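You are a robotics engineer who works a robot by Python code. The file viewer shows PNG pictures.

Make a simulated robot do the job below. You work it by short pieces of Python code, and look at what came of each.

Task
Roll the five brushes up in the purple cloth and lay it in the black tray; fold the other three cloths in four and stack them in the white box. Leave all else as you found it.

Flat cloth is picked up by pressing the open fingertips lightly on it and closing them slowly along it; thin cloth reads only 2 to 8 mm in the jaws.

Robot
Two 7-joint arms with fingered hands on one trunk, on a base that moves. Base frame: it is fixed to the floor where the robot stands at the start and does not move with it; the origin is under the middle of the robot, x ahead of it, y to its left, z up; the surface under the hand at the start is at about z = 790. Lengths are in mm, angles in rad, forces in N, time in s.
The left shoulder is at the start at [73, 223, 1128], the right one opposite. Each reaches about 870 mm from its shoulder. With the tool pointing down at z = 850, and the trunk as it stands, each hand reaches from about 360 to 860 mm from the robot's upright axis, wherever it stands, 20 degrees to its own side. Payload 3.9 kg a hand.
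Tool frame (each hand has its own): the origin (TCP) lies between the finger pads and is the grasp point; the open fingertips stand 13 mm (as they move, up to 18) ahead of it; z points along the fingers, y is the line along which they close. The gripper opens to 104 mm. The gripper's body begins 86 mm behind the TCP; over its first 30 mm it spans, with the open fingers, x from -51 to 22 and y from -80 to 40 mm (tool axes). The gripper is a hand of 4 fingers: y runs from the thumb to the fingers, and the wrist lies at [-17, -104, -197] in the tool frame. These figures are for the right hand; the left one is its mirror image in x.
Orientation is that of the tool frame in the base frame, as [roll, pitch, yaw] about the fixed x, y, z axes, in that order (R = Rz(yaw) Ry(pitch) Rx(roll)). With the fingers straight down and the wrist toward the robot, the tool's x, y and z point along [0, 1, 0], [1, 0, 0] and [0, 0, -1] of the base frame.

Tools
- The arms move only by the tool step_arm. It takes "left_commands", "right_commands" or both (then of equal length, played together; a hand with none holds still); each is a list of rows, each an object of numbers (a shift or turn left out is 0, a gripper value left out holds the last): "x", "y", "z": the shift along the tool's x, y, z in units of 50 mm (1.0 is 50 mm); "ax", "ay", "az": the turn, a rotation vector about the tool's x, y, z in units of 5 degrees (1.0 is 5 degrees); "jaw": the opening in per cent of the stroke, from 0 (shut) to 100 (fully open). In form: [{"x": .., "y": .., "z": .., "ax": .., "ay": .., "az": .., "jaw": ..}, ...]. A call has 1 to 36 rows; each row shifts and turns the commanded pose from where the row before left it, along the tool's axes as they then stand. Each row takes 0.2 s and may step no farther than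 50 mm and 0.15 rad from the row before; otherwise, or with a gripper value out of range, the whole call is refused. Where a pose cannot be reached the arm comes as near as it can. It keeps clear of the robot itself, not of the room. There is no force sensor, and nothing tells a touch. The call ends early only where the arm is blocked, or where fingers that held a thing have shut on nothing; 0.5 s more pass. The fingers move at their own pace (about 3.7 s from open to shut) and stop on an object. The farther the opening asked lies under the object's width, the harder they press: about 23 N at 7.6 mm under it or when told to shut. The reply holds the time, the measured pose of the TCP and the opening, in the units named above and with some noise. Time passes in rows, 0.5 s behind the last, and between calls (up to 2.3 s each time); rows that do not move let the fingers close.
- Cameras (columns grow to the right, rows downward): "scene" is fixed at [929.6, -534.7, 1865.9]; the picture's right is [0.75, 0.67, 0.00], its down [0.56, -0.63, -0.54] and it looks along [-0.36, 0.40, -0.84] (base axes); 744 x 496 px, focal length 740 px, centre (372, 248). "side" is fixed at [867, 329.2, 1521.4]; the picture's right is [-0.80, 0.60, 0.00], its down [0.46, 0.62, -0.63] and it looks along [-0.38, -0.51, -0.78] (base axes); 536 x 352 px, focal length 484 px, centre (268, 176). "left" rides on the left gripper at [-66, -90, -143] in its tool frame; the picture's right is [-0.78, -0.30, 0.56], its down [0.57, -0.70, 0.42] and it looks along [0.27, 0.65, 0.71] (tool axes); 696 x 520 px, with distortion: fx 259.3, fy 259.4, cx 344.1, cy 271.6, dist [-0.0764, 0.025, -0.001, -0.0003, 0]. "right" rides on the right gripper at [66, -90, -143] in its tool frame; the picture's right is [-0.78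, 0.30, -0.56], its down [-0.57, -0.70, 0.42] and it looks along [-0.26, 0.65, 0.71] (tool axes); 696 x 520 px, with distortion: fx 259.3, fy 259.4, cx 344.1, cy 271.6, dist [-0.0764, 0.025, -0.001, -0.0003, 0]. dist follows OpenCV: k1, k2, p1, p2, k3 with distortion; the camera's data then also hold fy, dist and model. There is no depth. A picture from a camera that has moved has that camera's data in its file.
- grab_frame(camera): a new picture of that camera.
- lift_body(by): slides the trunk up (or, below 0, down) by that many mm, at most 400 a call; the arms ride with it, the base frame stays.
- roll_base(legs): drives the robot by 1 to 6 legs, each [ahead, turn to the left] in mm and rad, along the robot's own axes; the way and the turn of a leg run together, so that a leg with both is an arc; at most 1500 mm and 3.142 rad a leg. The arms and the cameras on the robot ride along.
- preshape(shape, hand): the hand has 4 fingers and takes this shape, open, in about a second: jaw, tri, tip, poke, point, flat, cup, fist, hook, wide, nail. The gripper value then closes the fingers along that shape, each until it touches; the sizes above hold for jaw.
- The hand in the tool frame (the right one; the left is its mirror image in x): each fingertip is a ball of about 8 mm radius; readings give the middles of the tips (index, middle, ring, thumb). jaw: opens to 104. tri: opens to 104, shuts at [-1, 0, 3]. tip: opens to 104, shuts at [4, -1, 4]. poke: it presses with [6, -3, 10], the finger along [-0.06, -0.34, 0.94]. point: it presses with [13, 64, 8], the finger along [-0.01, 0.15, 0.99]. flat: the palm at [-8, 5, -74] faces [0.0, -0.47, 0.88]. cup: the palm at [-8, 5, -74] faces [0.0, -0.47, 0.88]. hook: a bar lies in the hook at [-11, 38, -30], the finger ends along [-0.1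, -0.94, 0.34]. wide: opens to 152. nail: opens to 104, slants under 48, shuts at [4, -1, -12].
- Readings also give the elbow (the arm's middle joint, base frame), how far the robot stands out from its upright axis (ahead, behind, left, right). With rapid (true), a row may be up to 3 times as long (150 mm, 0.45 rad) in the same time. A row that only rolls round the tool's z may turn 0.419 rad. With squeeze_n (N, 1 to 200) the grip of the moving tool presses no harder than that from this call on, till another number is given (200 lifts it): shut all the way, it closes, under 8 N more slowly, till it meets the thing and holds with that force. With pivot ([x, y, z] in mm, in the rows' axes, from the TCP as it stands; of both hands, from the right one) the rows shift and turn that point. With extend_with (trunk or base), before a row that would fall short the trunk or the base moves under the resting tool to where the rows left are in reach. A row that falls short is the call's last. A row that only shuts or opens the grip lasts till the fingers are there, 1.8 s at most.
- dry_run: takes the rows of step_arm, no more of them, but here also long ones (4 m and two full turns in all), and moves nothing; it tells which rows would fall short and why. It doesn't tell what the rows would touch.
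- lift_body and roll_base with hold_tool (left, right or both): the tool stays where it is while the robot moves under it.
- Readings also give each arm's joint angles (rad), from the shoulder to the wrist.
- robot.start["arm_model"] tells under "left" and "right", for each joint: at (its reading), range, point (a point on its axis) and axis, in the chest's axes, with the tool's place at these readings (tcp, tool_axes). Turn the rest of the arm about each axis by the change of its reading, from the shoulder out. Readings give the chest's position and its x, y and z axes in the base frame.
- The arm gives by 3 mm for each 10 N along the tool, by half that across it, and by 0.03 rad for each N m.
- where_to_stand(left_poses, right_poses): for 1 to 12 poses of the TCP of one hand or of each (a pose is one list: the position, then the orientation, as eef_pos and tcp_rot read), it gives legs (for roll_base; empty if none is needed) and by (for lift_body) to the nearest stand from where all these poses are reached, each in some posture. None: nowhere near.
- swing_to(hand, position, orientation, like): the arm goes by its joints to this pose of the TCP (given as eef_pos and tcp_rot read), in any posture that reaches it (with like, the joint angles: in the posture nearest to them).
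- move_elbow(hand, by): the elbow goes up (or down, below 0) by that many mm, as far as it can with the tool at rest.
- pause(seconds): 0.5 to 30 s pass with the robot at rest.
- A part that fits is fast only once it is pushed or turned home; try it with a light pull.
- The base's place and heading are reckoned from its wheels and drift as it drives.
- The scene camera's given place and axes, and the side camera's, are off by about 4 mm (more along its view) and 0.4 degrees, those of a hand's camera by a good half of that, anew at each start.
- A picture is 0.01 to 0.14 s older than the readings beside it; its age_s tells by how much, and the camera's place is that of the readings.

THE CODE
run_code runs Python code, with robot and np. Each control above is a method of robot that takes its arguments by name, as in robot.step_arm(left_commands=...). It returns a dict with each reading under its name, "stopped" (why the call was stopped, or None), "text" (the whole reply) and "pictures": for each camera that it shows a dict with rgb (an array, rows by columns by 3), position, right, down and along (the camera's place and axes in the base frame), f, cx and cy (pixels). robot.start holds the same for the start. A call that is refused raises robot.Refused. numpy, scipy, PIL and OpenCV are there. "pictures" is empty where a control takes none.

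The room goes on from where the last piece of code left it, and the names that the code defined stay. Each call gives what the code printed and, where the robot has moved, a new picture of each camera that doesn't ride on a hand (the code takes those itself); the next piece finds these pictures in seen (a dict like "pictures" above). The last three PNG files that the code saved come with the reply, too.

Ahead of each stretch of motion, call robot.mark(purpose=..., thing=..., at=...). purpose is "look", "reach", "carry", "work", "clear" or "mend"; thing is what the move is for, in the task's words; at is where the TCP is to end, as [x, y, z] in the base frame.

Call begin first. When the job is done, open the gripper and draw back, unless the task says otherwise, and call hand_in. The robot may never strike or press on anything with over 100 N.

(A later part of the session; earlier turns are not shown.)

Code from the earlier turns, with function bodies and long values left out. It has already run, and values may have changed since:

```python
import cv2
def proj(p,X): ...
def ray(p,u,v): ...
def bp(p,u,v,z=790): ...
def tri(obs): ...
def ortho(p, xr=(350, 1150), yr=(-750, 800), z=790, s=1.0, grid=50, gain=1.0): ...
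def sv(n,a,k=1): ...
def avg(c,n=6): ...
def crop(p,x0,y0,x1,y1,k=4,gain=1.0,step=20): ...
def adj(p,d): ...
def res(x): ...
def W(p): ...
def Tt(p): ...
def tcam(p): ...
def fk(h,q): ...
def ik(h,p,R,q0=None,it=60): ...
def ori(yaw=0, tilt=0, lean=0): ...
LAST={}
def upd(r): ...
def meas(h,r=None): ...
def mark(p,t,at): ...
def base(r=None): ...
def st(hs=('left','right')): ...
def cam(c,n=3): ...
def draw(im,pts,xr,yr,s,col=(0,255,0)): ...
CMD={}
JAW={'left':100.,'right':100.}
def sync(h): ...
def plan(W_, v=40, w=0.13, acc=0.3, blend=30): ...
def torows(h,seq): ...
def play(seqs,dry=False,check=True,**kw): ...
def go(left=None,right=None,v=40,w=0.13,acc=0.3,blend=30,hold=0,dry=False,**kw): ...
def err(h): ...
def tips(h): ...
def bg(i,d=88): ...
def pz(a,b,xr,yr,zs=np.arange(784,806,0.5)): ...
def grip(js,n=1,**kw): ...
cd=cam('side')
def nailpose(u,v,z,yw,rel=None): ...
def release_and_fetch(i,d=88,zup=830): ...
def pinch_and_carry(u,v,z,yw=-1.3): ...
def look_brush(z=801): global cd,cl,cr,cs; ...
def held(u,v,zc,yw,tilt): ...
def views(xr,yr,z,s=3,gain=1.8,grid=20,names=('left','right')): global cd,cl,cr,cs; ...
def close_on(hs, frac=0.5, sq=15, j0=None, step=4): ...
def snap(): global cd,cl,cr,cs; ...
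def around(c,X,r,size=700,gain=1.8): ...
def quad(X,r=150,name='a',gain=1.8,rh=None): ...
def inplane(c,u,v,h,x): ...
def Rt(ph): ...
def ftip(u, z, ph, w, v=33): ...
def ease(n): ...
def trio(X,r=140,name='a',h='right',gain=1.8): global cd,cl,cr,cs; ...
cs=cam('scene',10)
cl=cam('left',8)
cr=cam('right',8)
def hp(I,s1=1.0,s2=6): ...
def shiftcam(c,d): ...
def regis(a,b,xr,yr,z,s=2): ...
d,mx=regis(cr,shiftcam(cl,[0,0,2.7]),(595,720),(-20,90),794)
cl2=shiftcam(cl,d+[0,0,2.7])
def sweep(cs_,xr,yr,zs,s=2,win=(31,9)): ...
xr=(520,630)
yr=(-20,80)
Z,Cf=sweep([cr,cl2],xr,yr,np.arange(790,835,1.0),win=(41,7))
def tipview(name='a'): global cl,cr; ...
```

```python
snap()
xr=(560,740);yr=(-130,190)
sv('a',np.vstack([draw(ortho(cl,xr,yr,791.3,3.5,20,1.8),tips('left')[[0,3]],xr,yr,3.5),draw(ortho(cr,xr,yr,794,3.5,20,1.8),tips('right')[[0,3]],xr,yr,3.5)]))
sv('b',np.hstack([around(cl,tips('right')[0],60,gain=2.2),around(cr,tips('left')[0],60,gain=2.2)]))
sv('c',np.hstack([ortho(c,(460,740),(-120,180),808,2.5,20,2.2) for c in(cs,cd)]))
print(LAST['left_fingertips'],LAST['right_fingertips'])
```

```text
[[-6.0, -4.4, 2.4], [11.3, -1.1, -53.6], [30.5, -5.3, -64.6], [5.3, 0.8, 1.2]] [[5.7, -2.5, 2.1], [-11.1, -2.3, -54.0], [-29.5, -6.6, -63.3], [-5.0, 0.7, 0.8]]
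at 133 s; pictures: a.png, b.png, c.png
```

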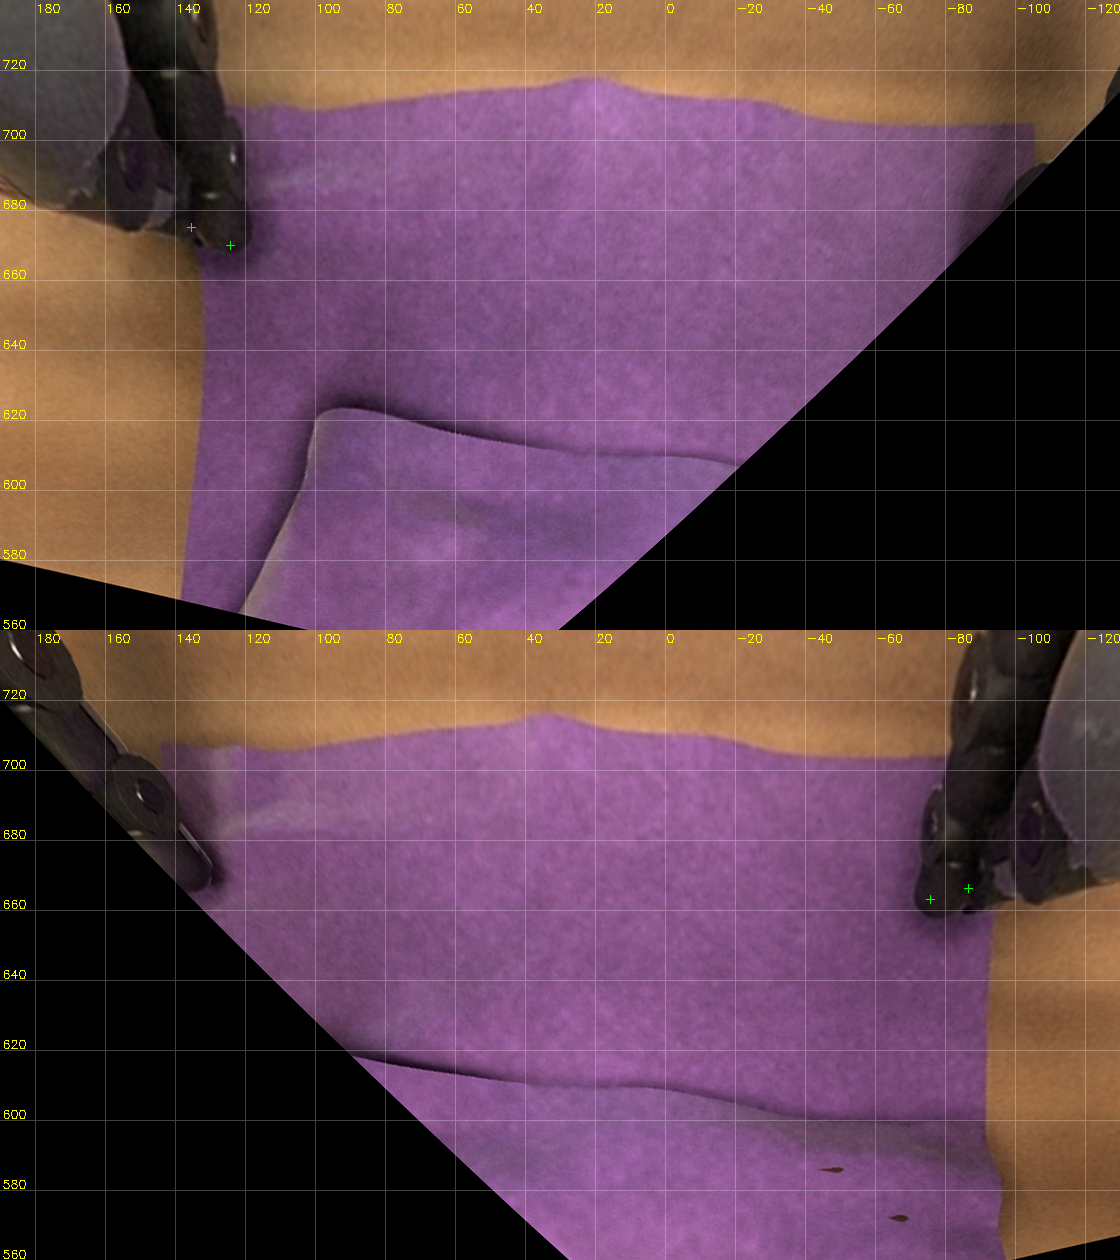

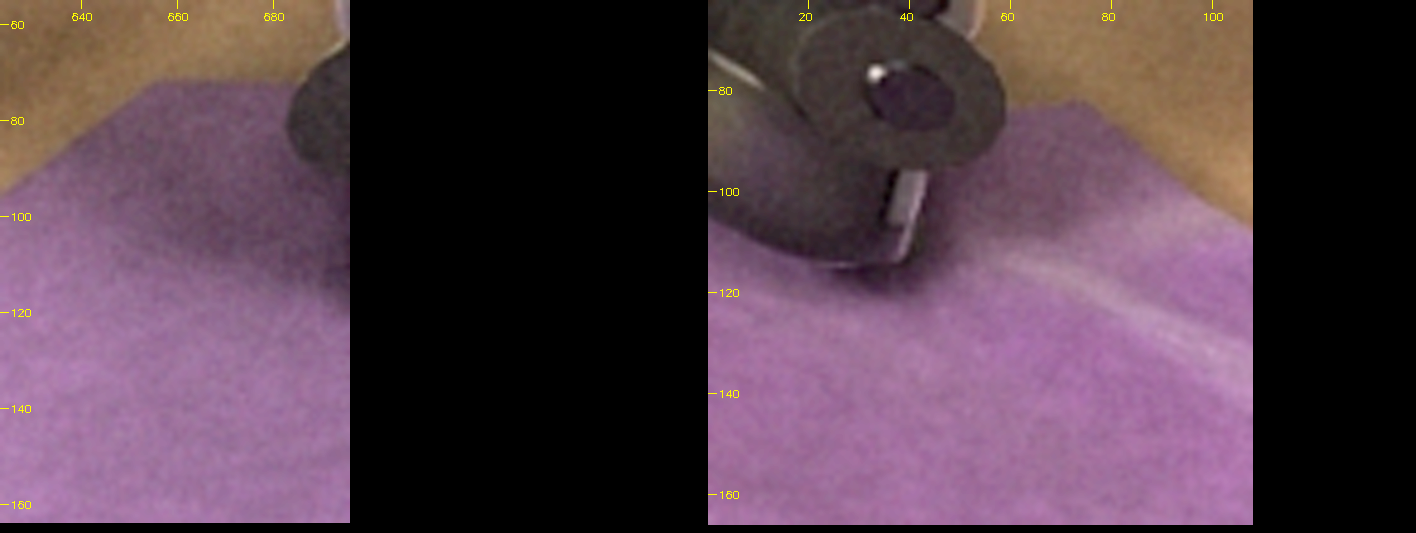

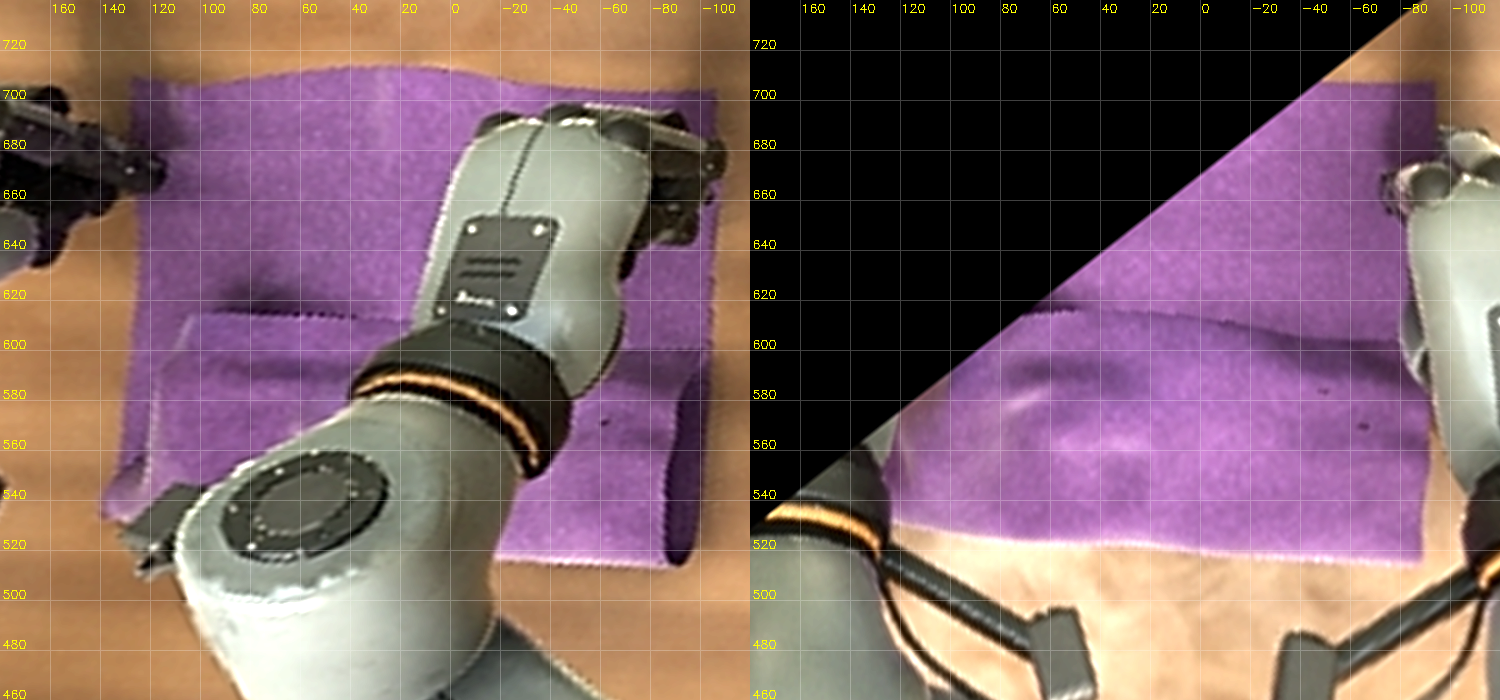

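```python
mark('mend','the purple cloth',[566,28,850])
pl=CMD['left'][0];pr=CMD['right'][0]
go(left=[dict(p=pl+[0,0,25],v=10,jaw=60,r=12),dict(p=[660,270,868],R=ori(0,1),jaw=100)],right=[dict(p=pr+[0,0,25],jaw=60),dict(p=[566,28,858],R=ori(-2,2),jaw=100)],v=26)
upd(robot.preshape(shape='jaw',hand='right')); upd(robot.preshape(shape='jaw',hand='left'))
st(); print(LAST['right_fingertips'],tips('right').round(1))
snap()
xr=(480,740);yr=(-130,190)
sv('a',draw(ortho(cr,xr,yr,803,4,20,1.8),tips('right'),xr,yr,4))
sv('c',np.hstack([ortho(c,(460,740),(-120,180),803,2.5,20,2.2) for c in(cs,cd)]))
```

```text
left [660.5 270.2 868. ] rot [ 0.1 -1.1  0. ] w 101.2 jaw q [ 0.08  0.45 -0.24  1.85  0.24 -1.18  0.36]
right [566.5  28.8 859.1] rot [-0.1 -2.  -2.1] w 100.8 jaw q [ 0.62  0.47 -1.32  1.89  0.02 -1.52  1.55]
t 137.0 base [ 9.8361e+01 -1.2601e+01  1.9000e-02] chest z 1257.5 stopped None
[[12.0, 58.4, 3.5], [-10.9, 59.3, 4.3], [-35.2, 60.3, 0.6], [-0.3, -60.4, 1.2]] [[625.4  38.7 857.6]
 [625.5  15.8 856.9]
 [625.4  -8.6 860.7]
 [506.2  30.8 855.8]]
at 137 s; pictures: scene, side, a.png, c.png
```

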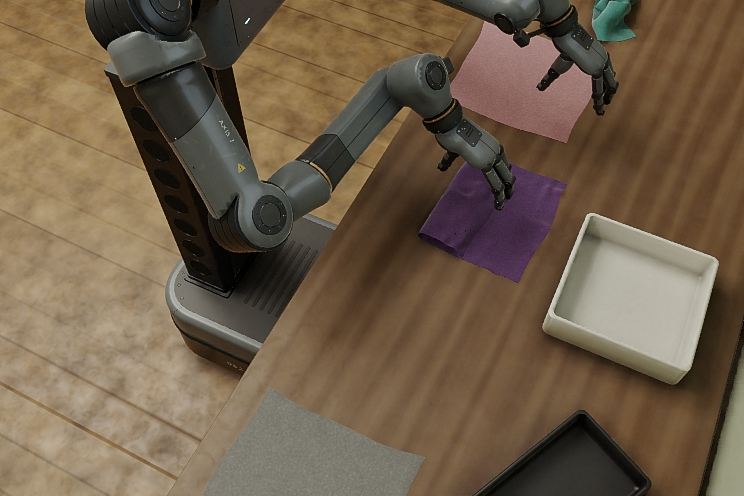

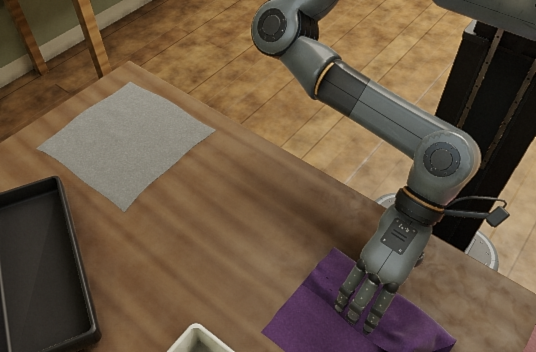

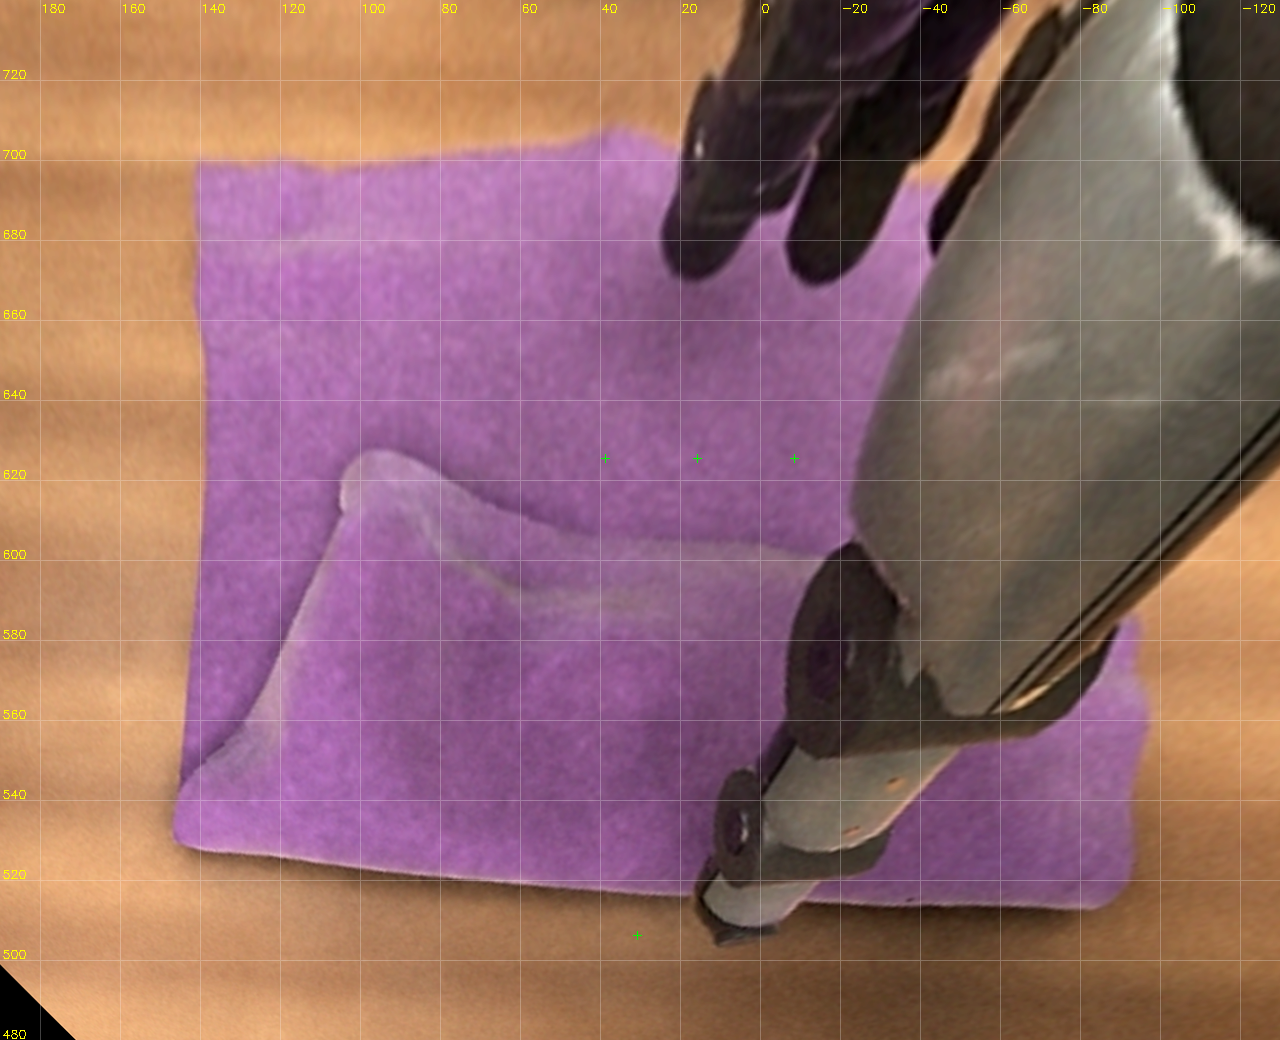

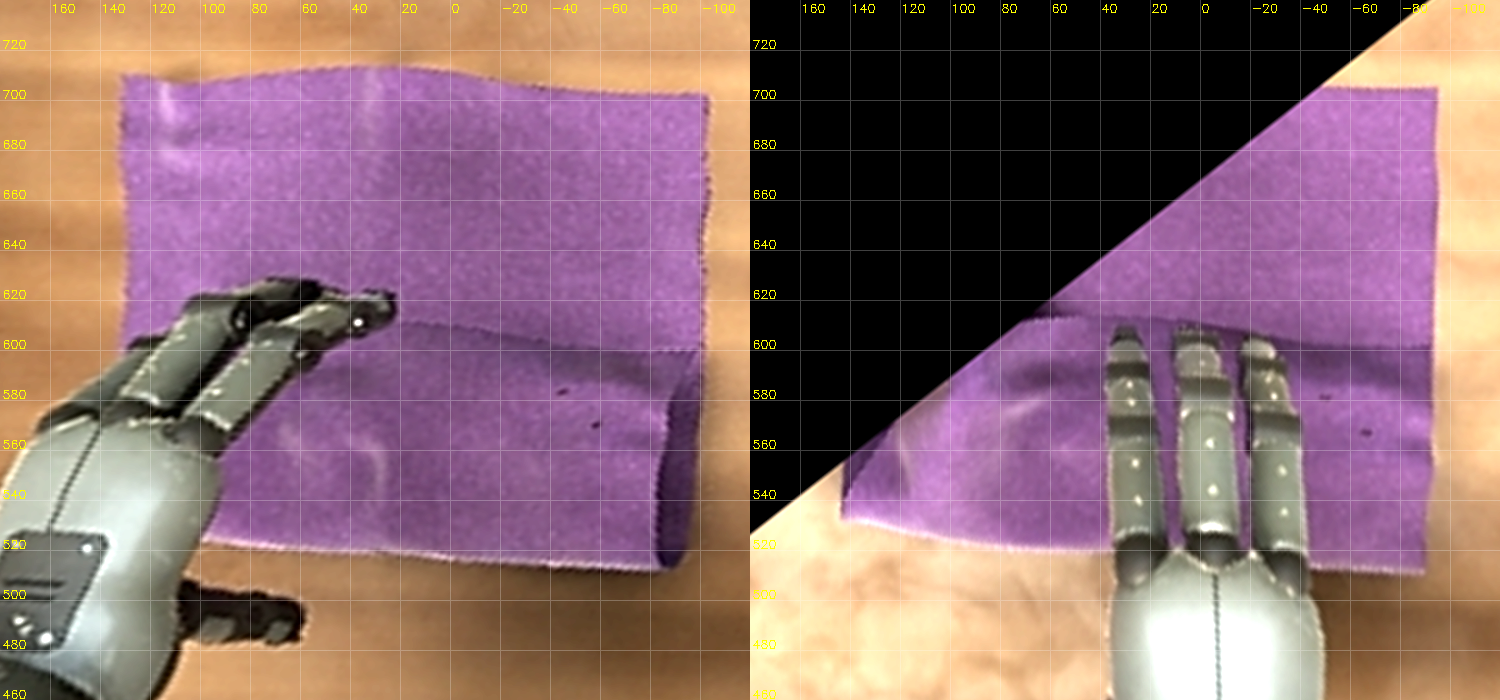

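```python
YW=-3.0
p0,R=ftip(625.5,801.7,2,102,v=28)
mark('mend','the purple cloth',ftip(553,801.7,2,39,v=28)[0])
go(right=[dict(p=p0+[0,0,12],R=R,r=4),dict(p=p0,v=5)],v=14)
print(err('right'),tips('right').round(1))
seq=[]; N=14
for k in range(1,N+1):
    t=k/N; w=102+(38-102)*t; p,R=ftip(625.5+(553-625.5)*t,801.7,2,w,v=28); seq.append((p,R,w/1.04))
seq+=[seq[-1]]*2
play({'right':seq},squeeze_n=10)
st(['right']); print(err('right'),tips('right').round(1))
trio([545,25,812])
sv('c',np.hstack([ortho(c,(460,740),(-120,180),808,2.5,20,2.2) for c in(cs,cd)]))
```

```text
(array([0.4, 0.1, 1.2]), array([-0.11,  0.08,  0.32])) [[624.9  40.5 803.2]
 [624.7  17.6 802.5]
 [624.5  -6.7 806.3]
 [505.6  33.8 801.6]]
right [525.2  29.7 807.4] rot [-0.2 -2.1 -2.7] w 62.9 jaw q [ 0.54  0.46 -1.42  1.84 -0.1  -1.48  1.65]
t 142.3 base [ 9.8361e+01 -1.2601e+01  1.9000e-02] chest z 1257.7 stopped None
(array([0.3, 0.2, 2.7]), array([-0.18, -0.09,  0.26])) [[565.8  36.8 804. ]
 [568.8  16.6 805. ]
 [566.1  -5.5 809.2]
 [489.4  31.6 803.6]]
at 143 s; pictures: scene, side, a.png, c.png
```

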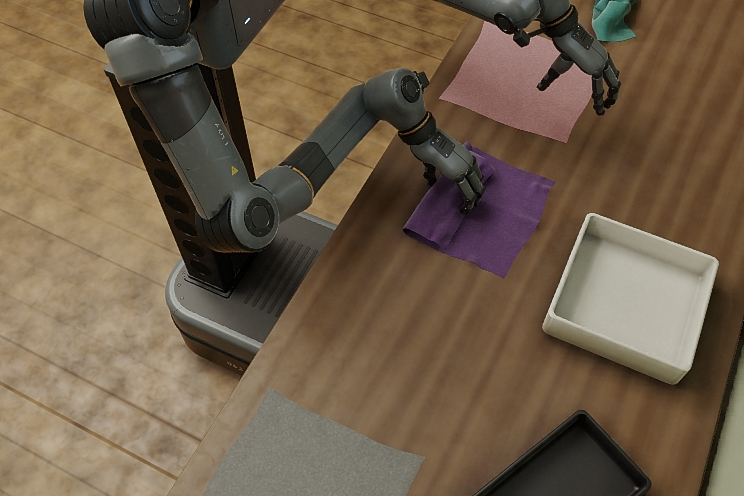

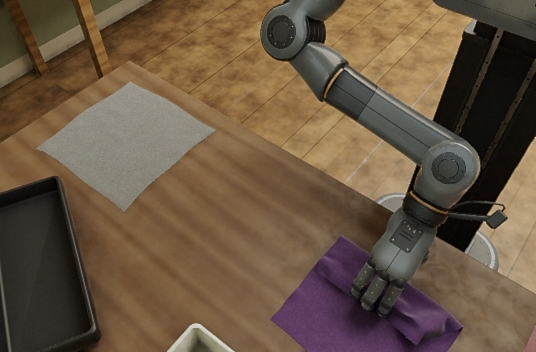

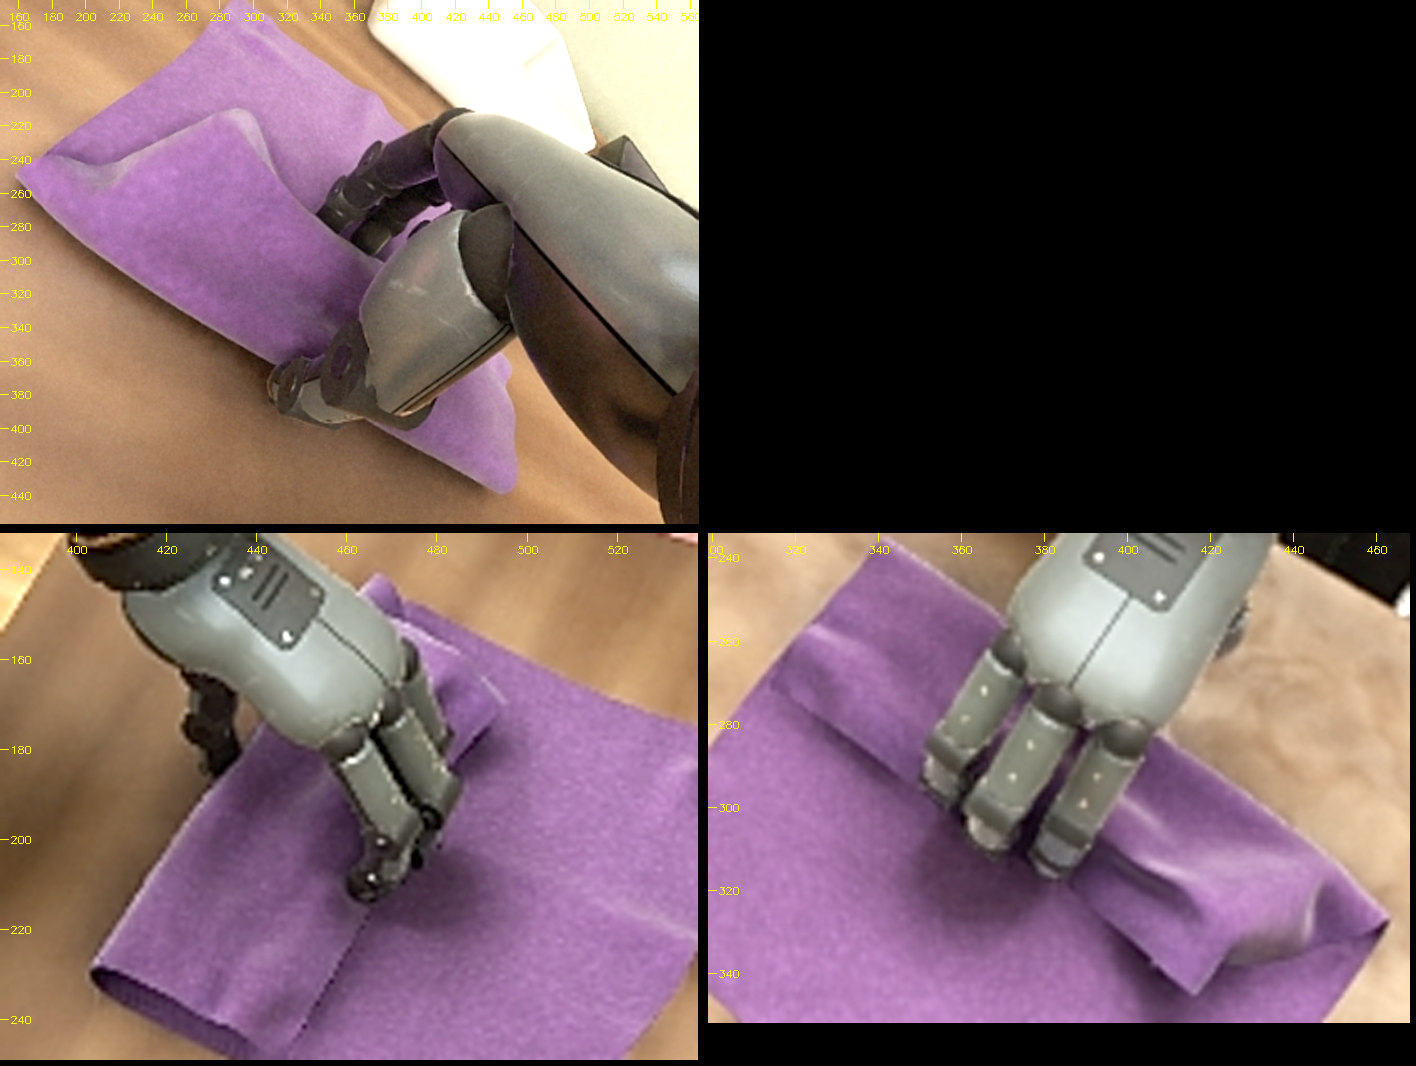

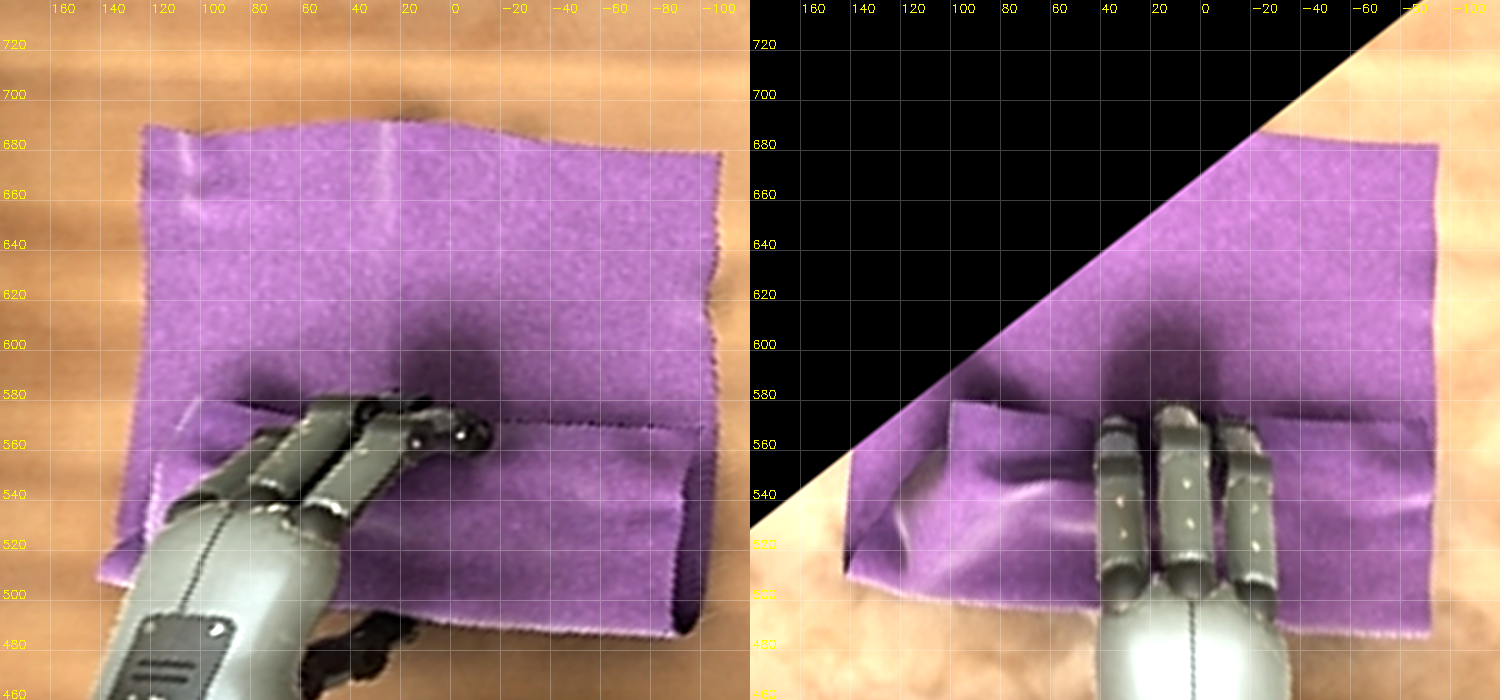

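```python
p,R=CMD['right']; j=JAW['right']
mark('mend','the purple cloth',p+[0,0,-1.5])
play({'right':[(p+[0,0,-0.5*min(k,3)],R,j) for k in range(1,7)]},squeeze_n=25)
st(['right']); print(err('right'),tips('right').round(1))
trio([535,25,812])
sv('c',np.hstack([ortho(c,(460,740),(-120,180),808,2.5,20,2.2) for c in(cs,cd)]))
```

```text
right [526.9  31.1 814.2] rot [ 0.1 -3.3 -2.7] w 37.8 jaw q [ 0.54  0.46 -1.42  1.85 -0.12 -1.48  1.66]
t 144.8 base [ 9.8457e+01 -1.2628e+01  1.9000e-02] chest z 1258.1 stopped None
(array([ 2. ,  1.6, 11. ]), array([ 0.05, -1.3 ,  0.32])) [[549.   39.2 811.8]
 [561.2  18.7 812.9]
 [559.3  -2.3 816.8]
 [506.3  32.9 811.3]]
at 146 s; pictures: scene, side, a.png, c.png
```

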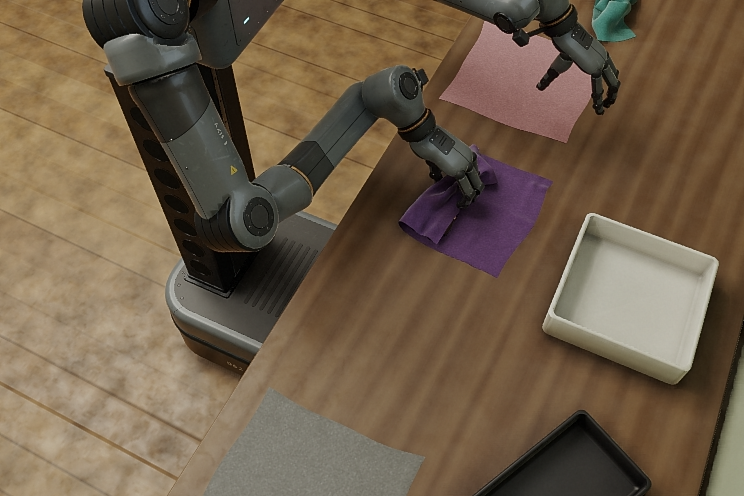

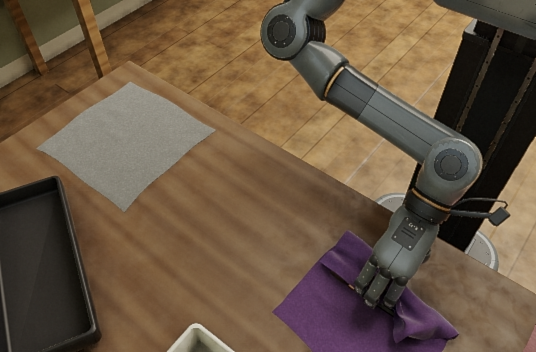

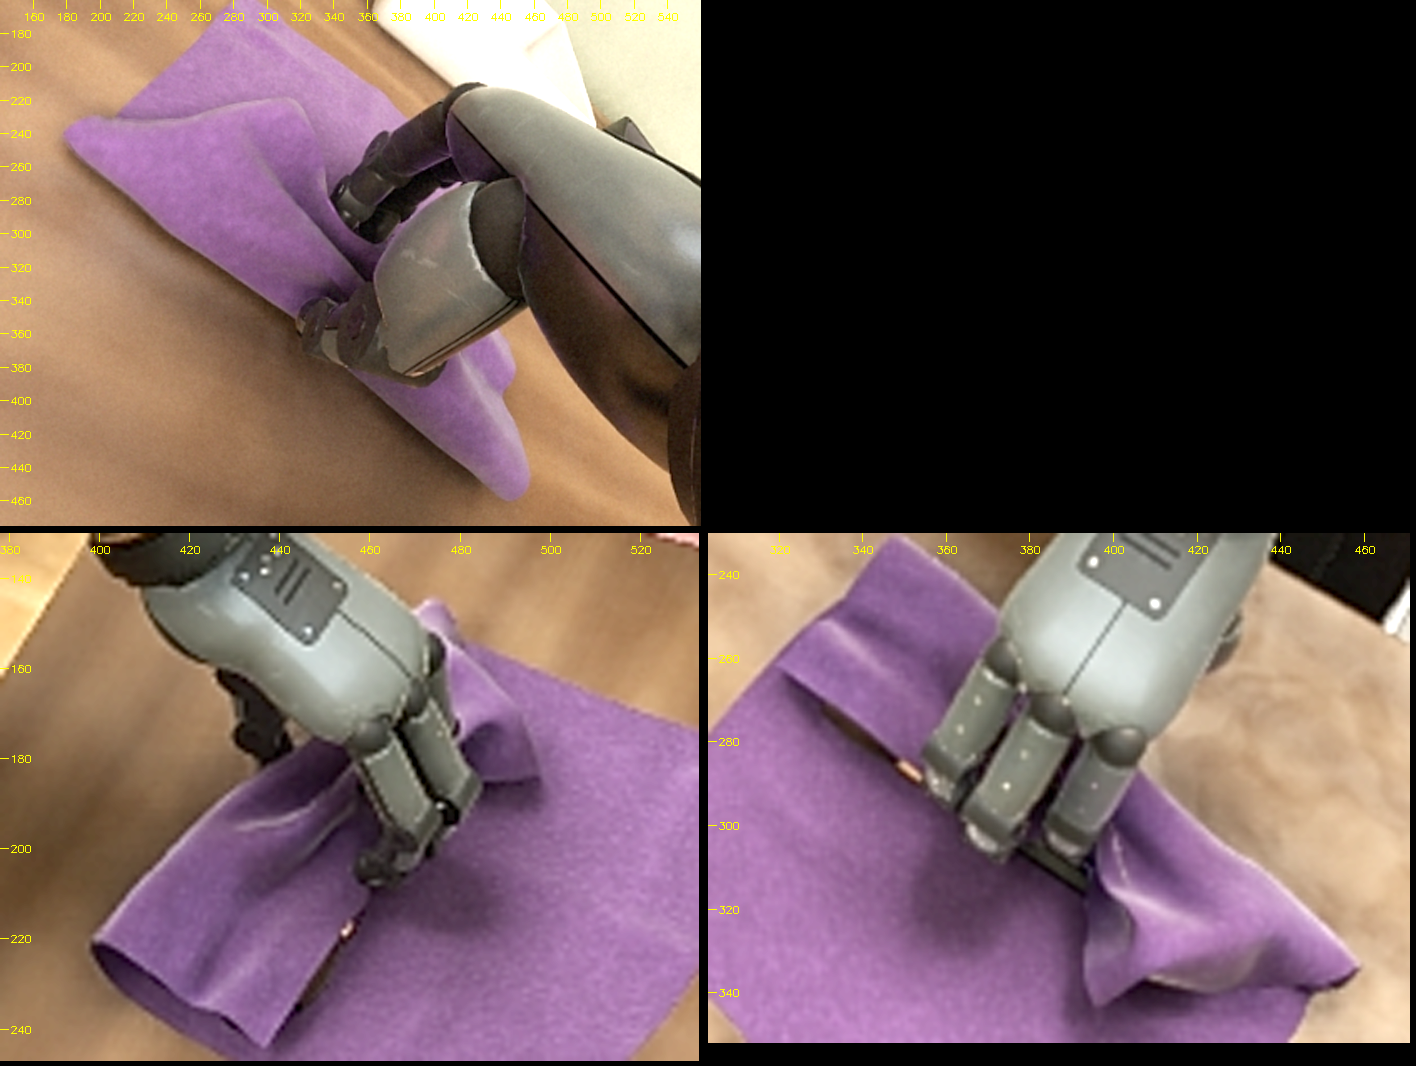

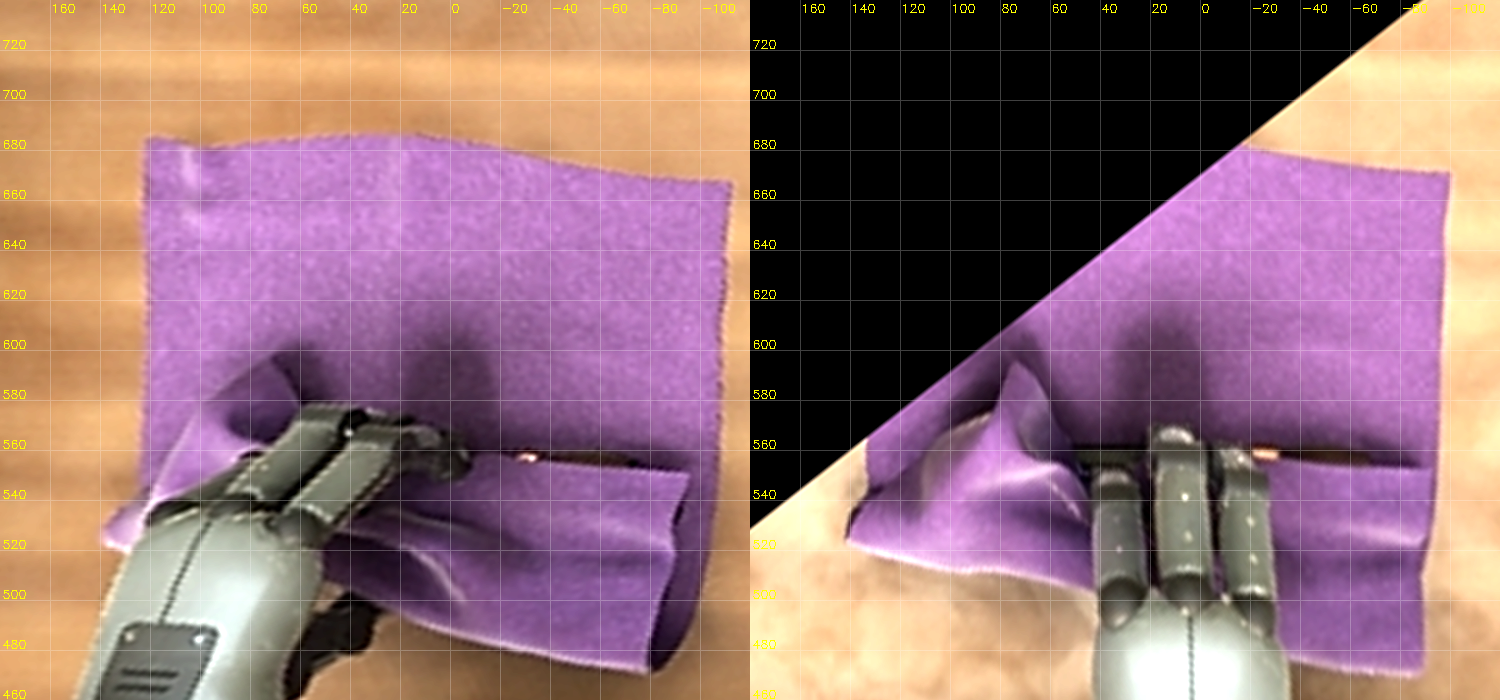

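```python
YW=-4.5
p,R=CMD['right']
p0,R0_=ftip(575,801.7,2,96,v=-26)
mark('mend','the purple cloth',ftip(553,801.7,2,46,v=-26)[0])
go(right=[dict(p=p+[0,0,12],jaw=93,v=4,r=3),dict(p=[523,28,822],v=2,r=5),dict(p=p0+[0,0,14],R=R0_,v=12,r=6),dict(p=p0,v=5)],v=14)
print(err('right'),LAST['right_grip_width'],tips('right').round(1))
snap(); sv('b',np.hstack([ortho(c,(440,720),(-130,170),806,2.5,20,2.2) for c in(cs,cd)]))
sv('c',draw(ortho(cr,(440,640),(-130,190),803,4,20,1.8),tips('right'),(440,640),(-130,190),4))
```

```text
(array([0.1, 0.2, 1.1]), array([-0.  , -0.04,  0.33])) 92.6 [[573.5 -13.  802.3]
 [572.9 -36.2 803.3]
 [571.6 -58.9 807.1]
 [462.1 -17.1 799.6]]
at 149 s; pictures: scene, side, b.png, c.png
```

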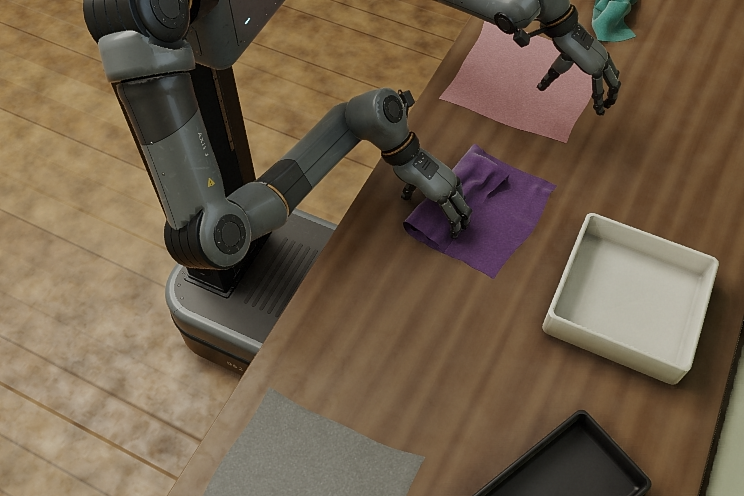

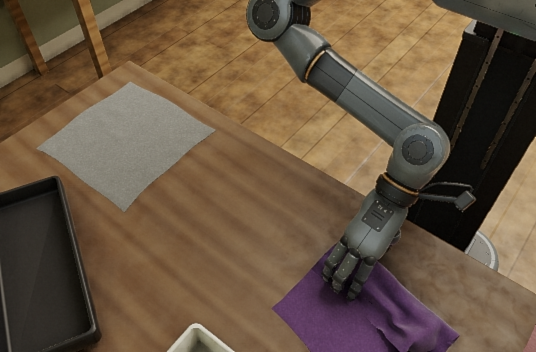

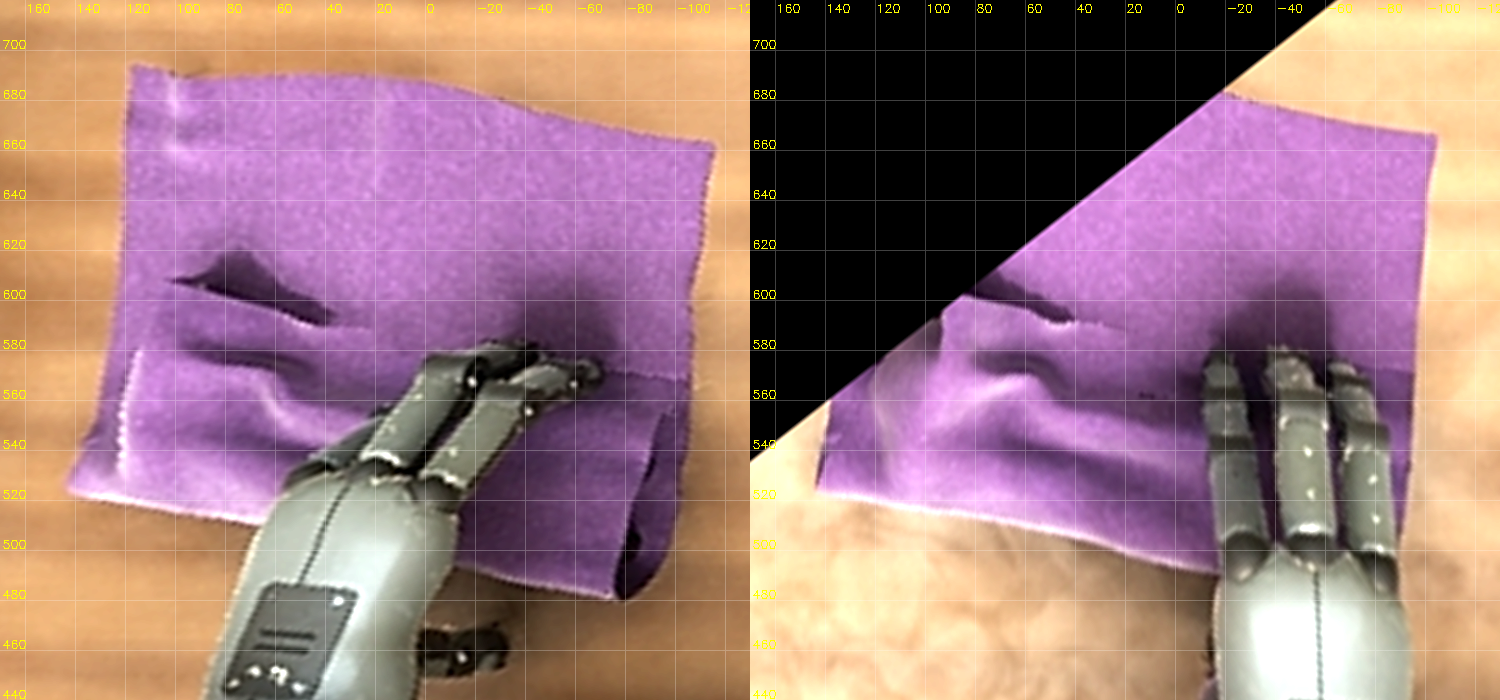

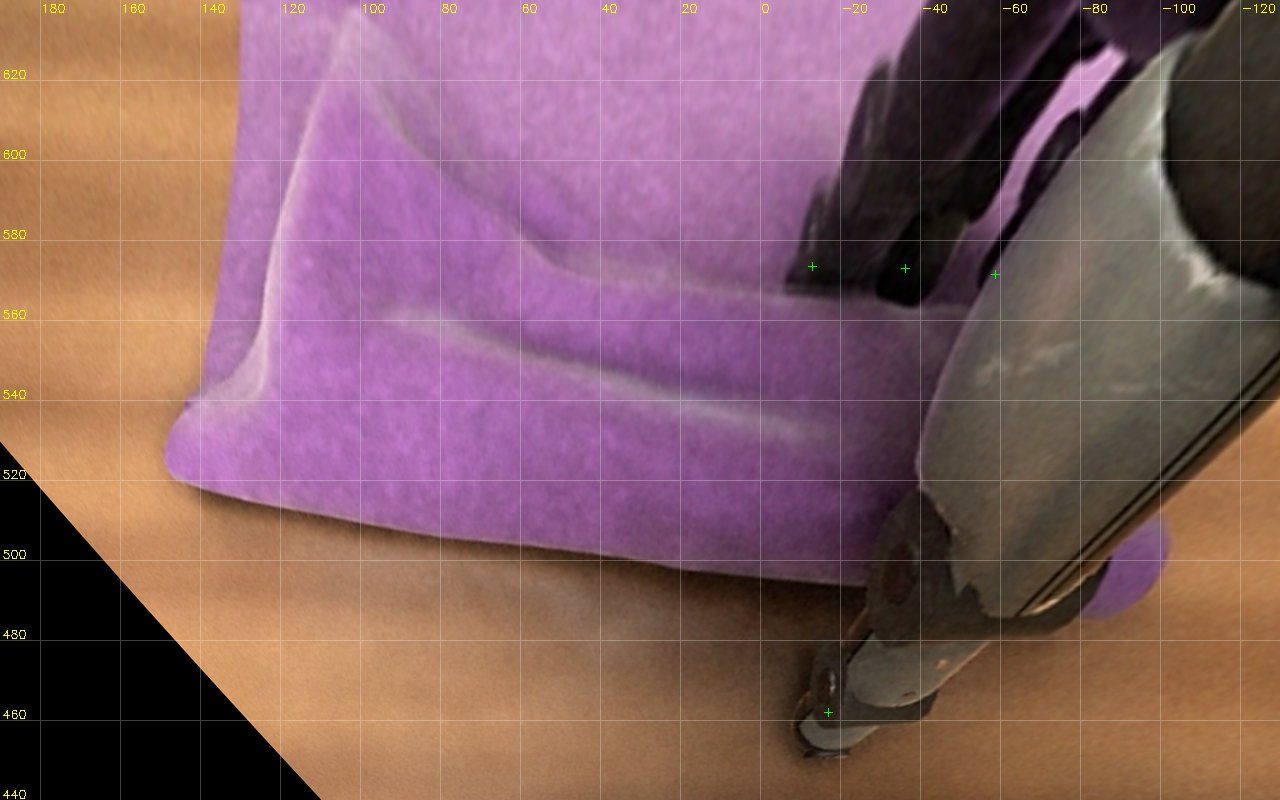

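```python
YW=-7
seq=[]; N=11
for k in range(1,N+1):
    t=k/N; w=94+(44-94)*t; p,R=ftip(575+(546-575)*t,801.4,2,w,v=-26); seq.append((p,R,w/1.04))
seq+=[seq[-1]]*2
mark('mend','the purple cloth',seq[-1][0])
play({'right':seq},squeeze_n=10)
st(['right']); print(err('right'),tips('right').round(1))
trio([530,10,812])
sv('c',np.hstack([ortho(c,(440,720),(-130,170),808,2.5,20,2.2) for c in(cs,cd)]))
```

```text
right [515.6 -21.8 807.1] rot [-0.  -2.1 -6.9] w 53.9 jaw q [ 0.47  0.6  -1.4   1.96 -0.14 -1.49  1.7 ]
t 153.5 base [ 9.8361e+01 -1.2601e+01  1.9000e-02] chest z 1257.5 stopped None
(array([0.5, 0.4, 2.8]), array([-0.01, -0.1 ,  0.08])) [[553.9 -16.3 804.4]
 [551.3 -37.2 804.3]
 [546.6 -58.4 809.1]
 [484.9 -17.5 803. ]]
at 154 s; pictures: scene, side, a.png, c.png
```

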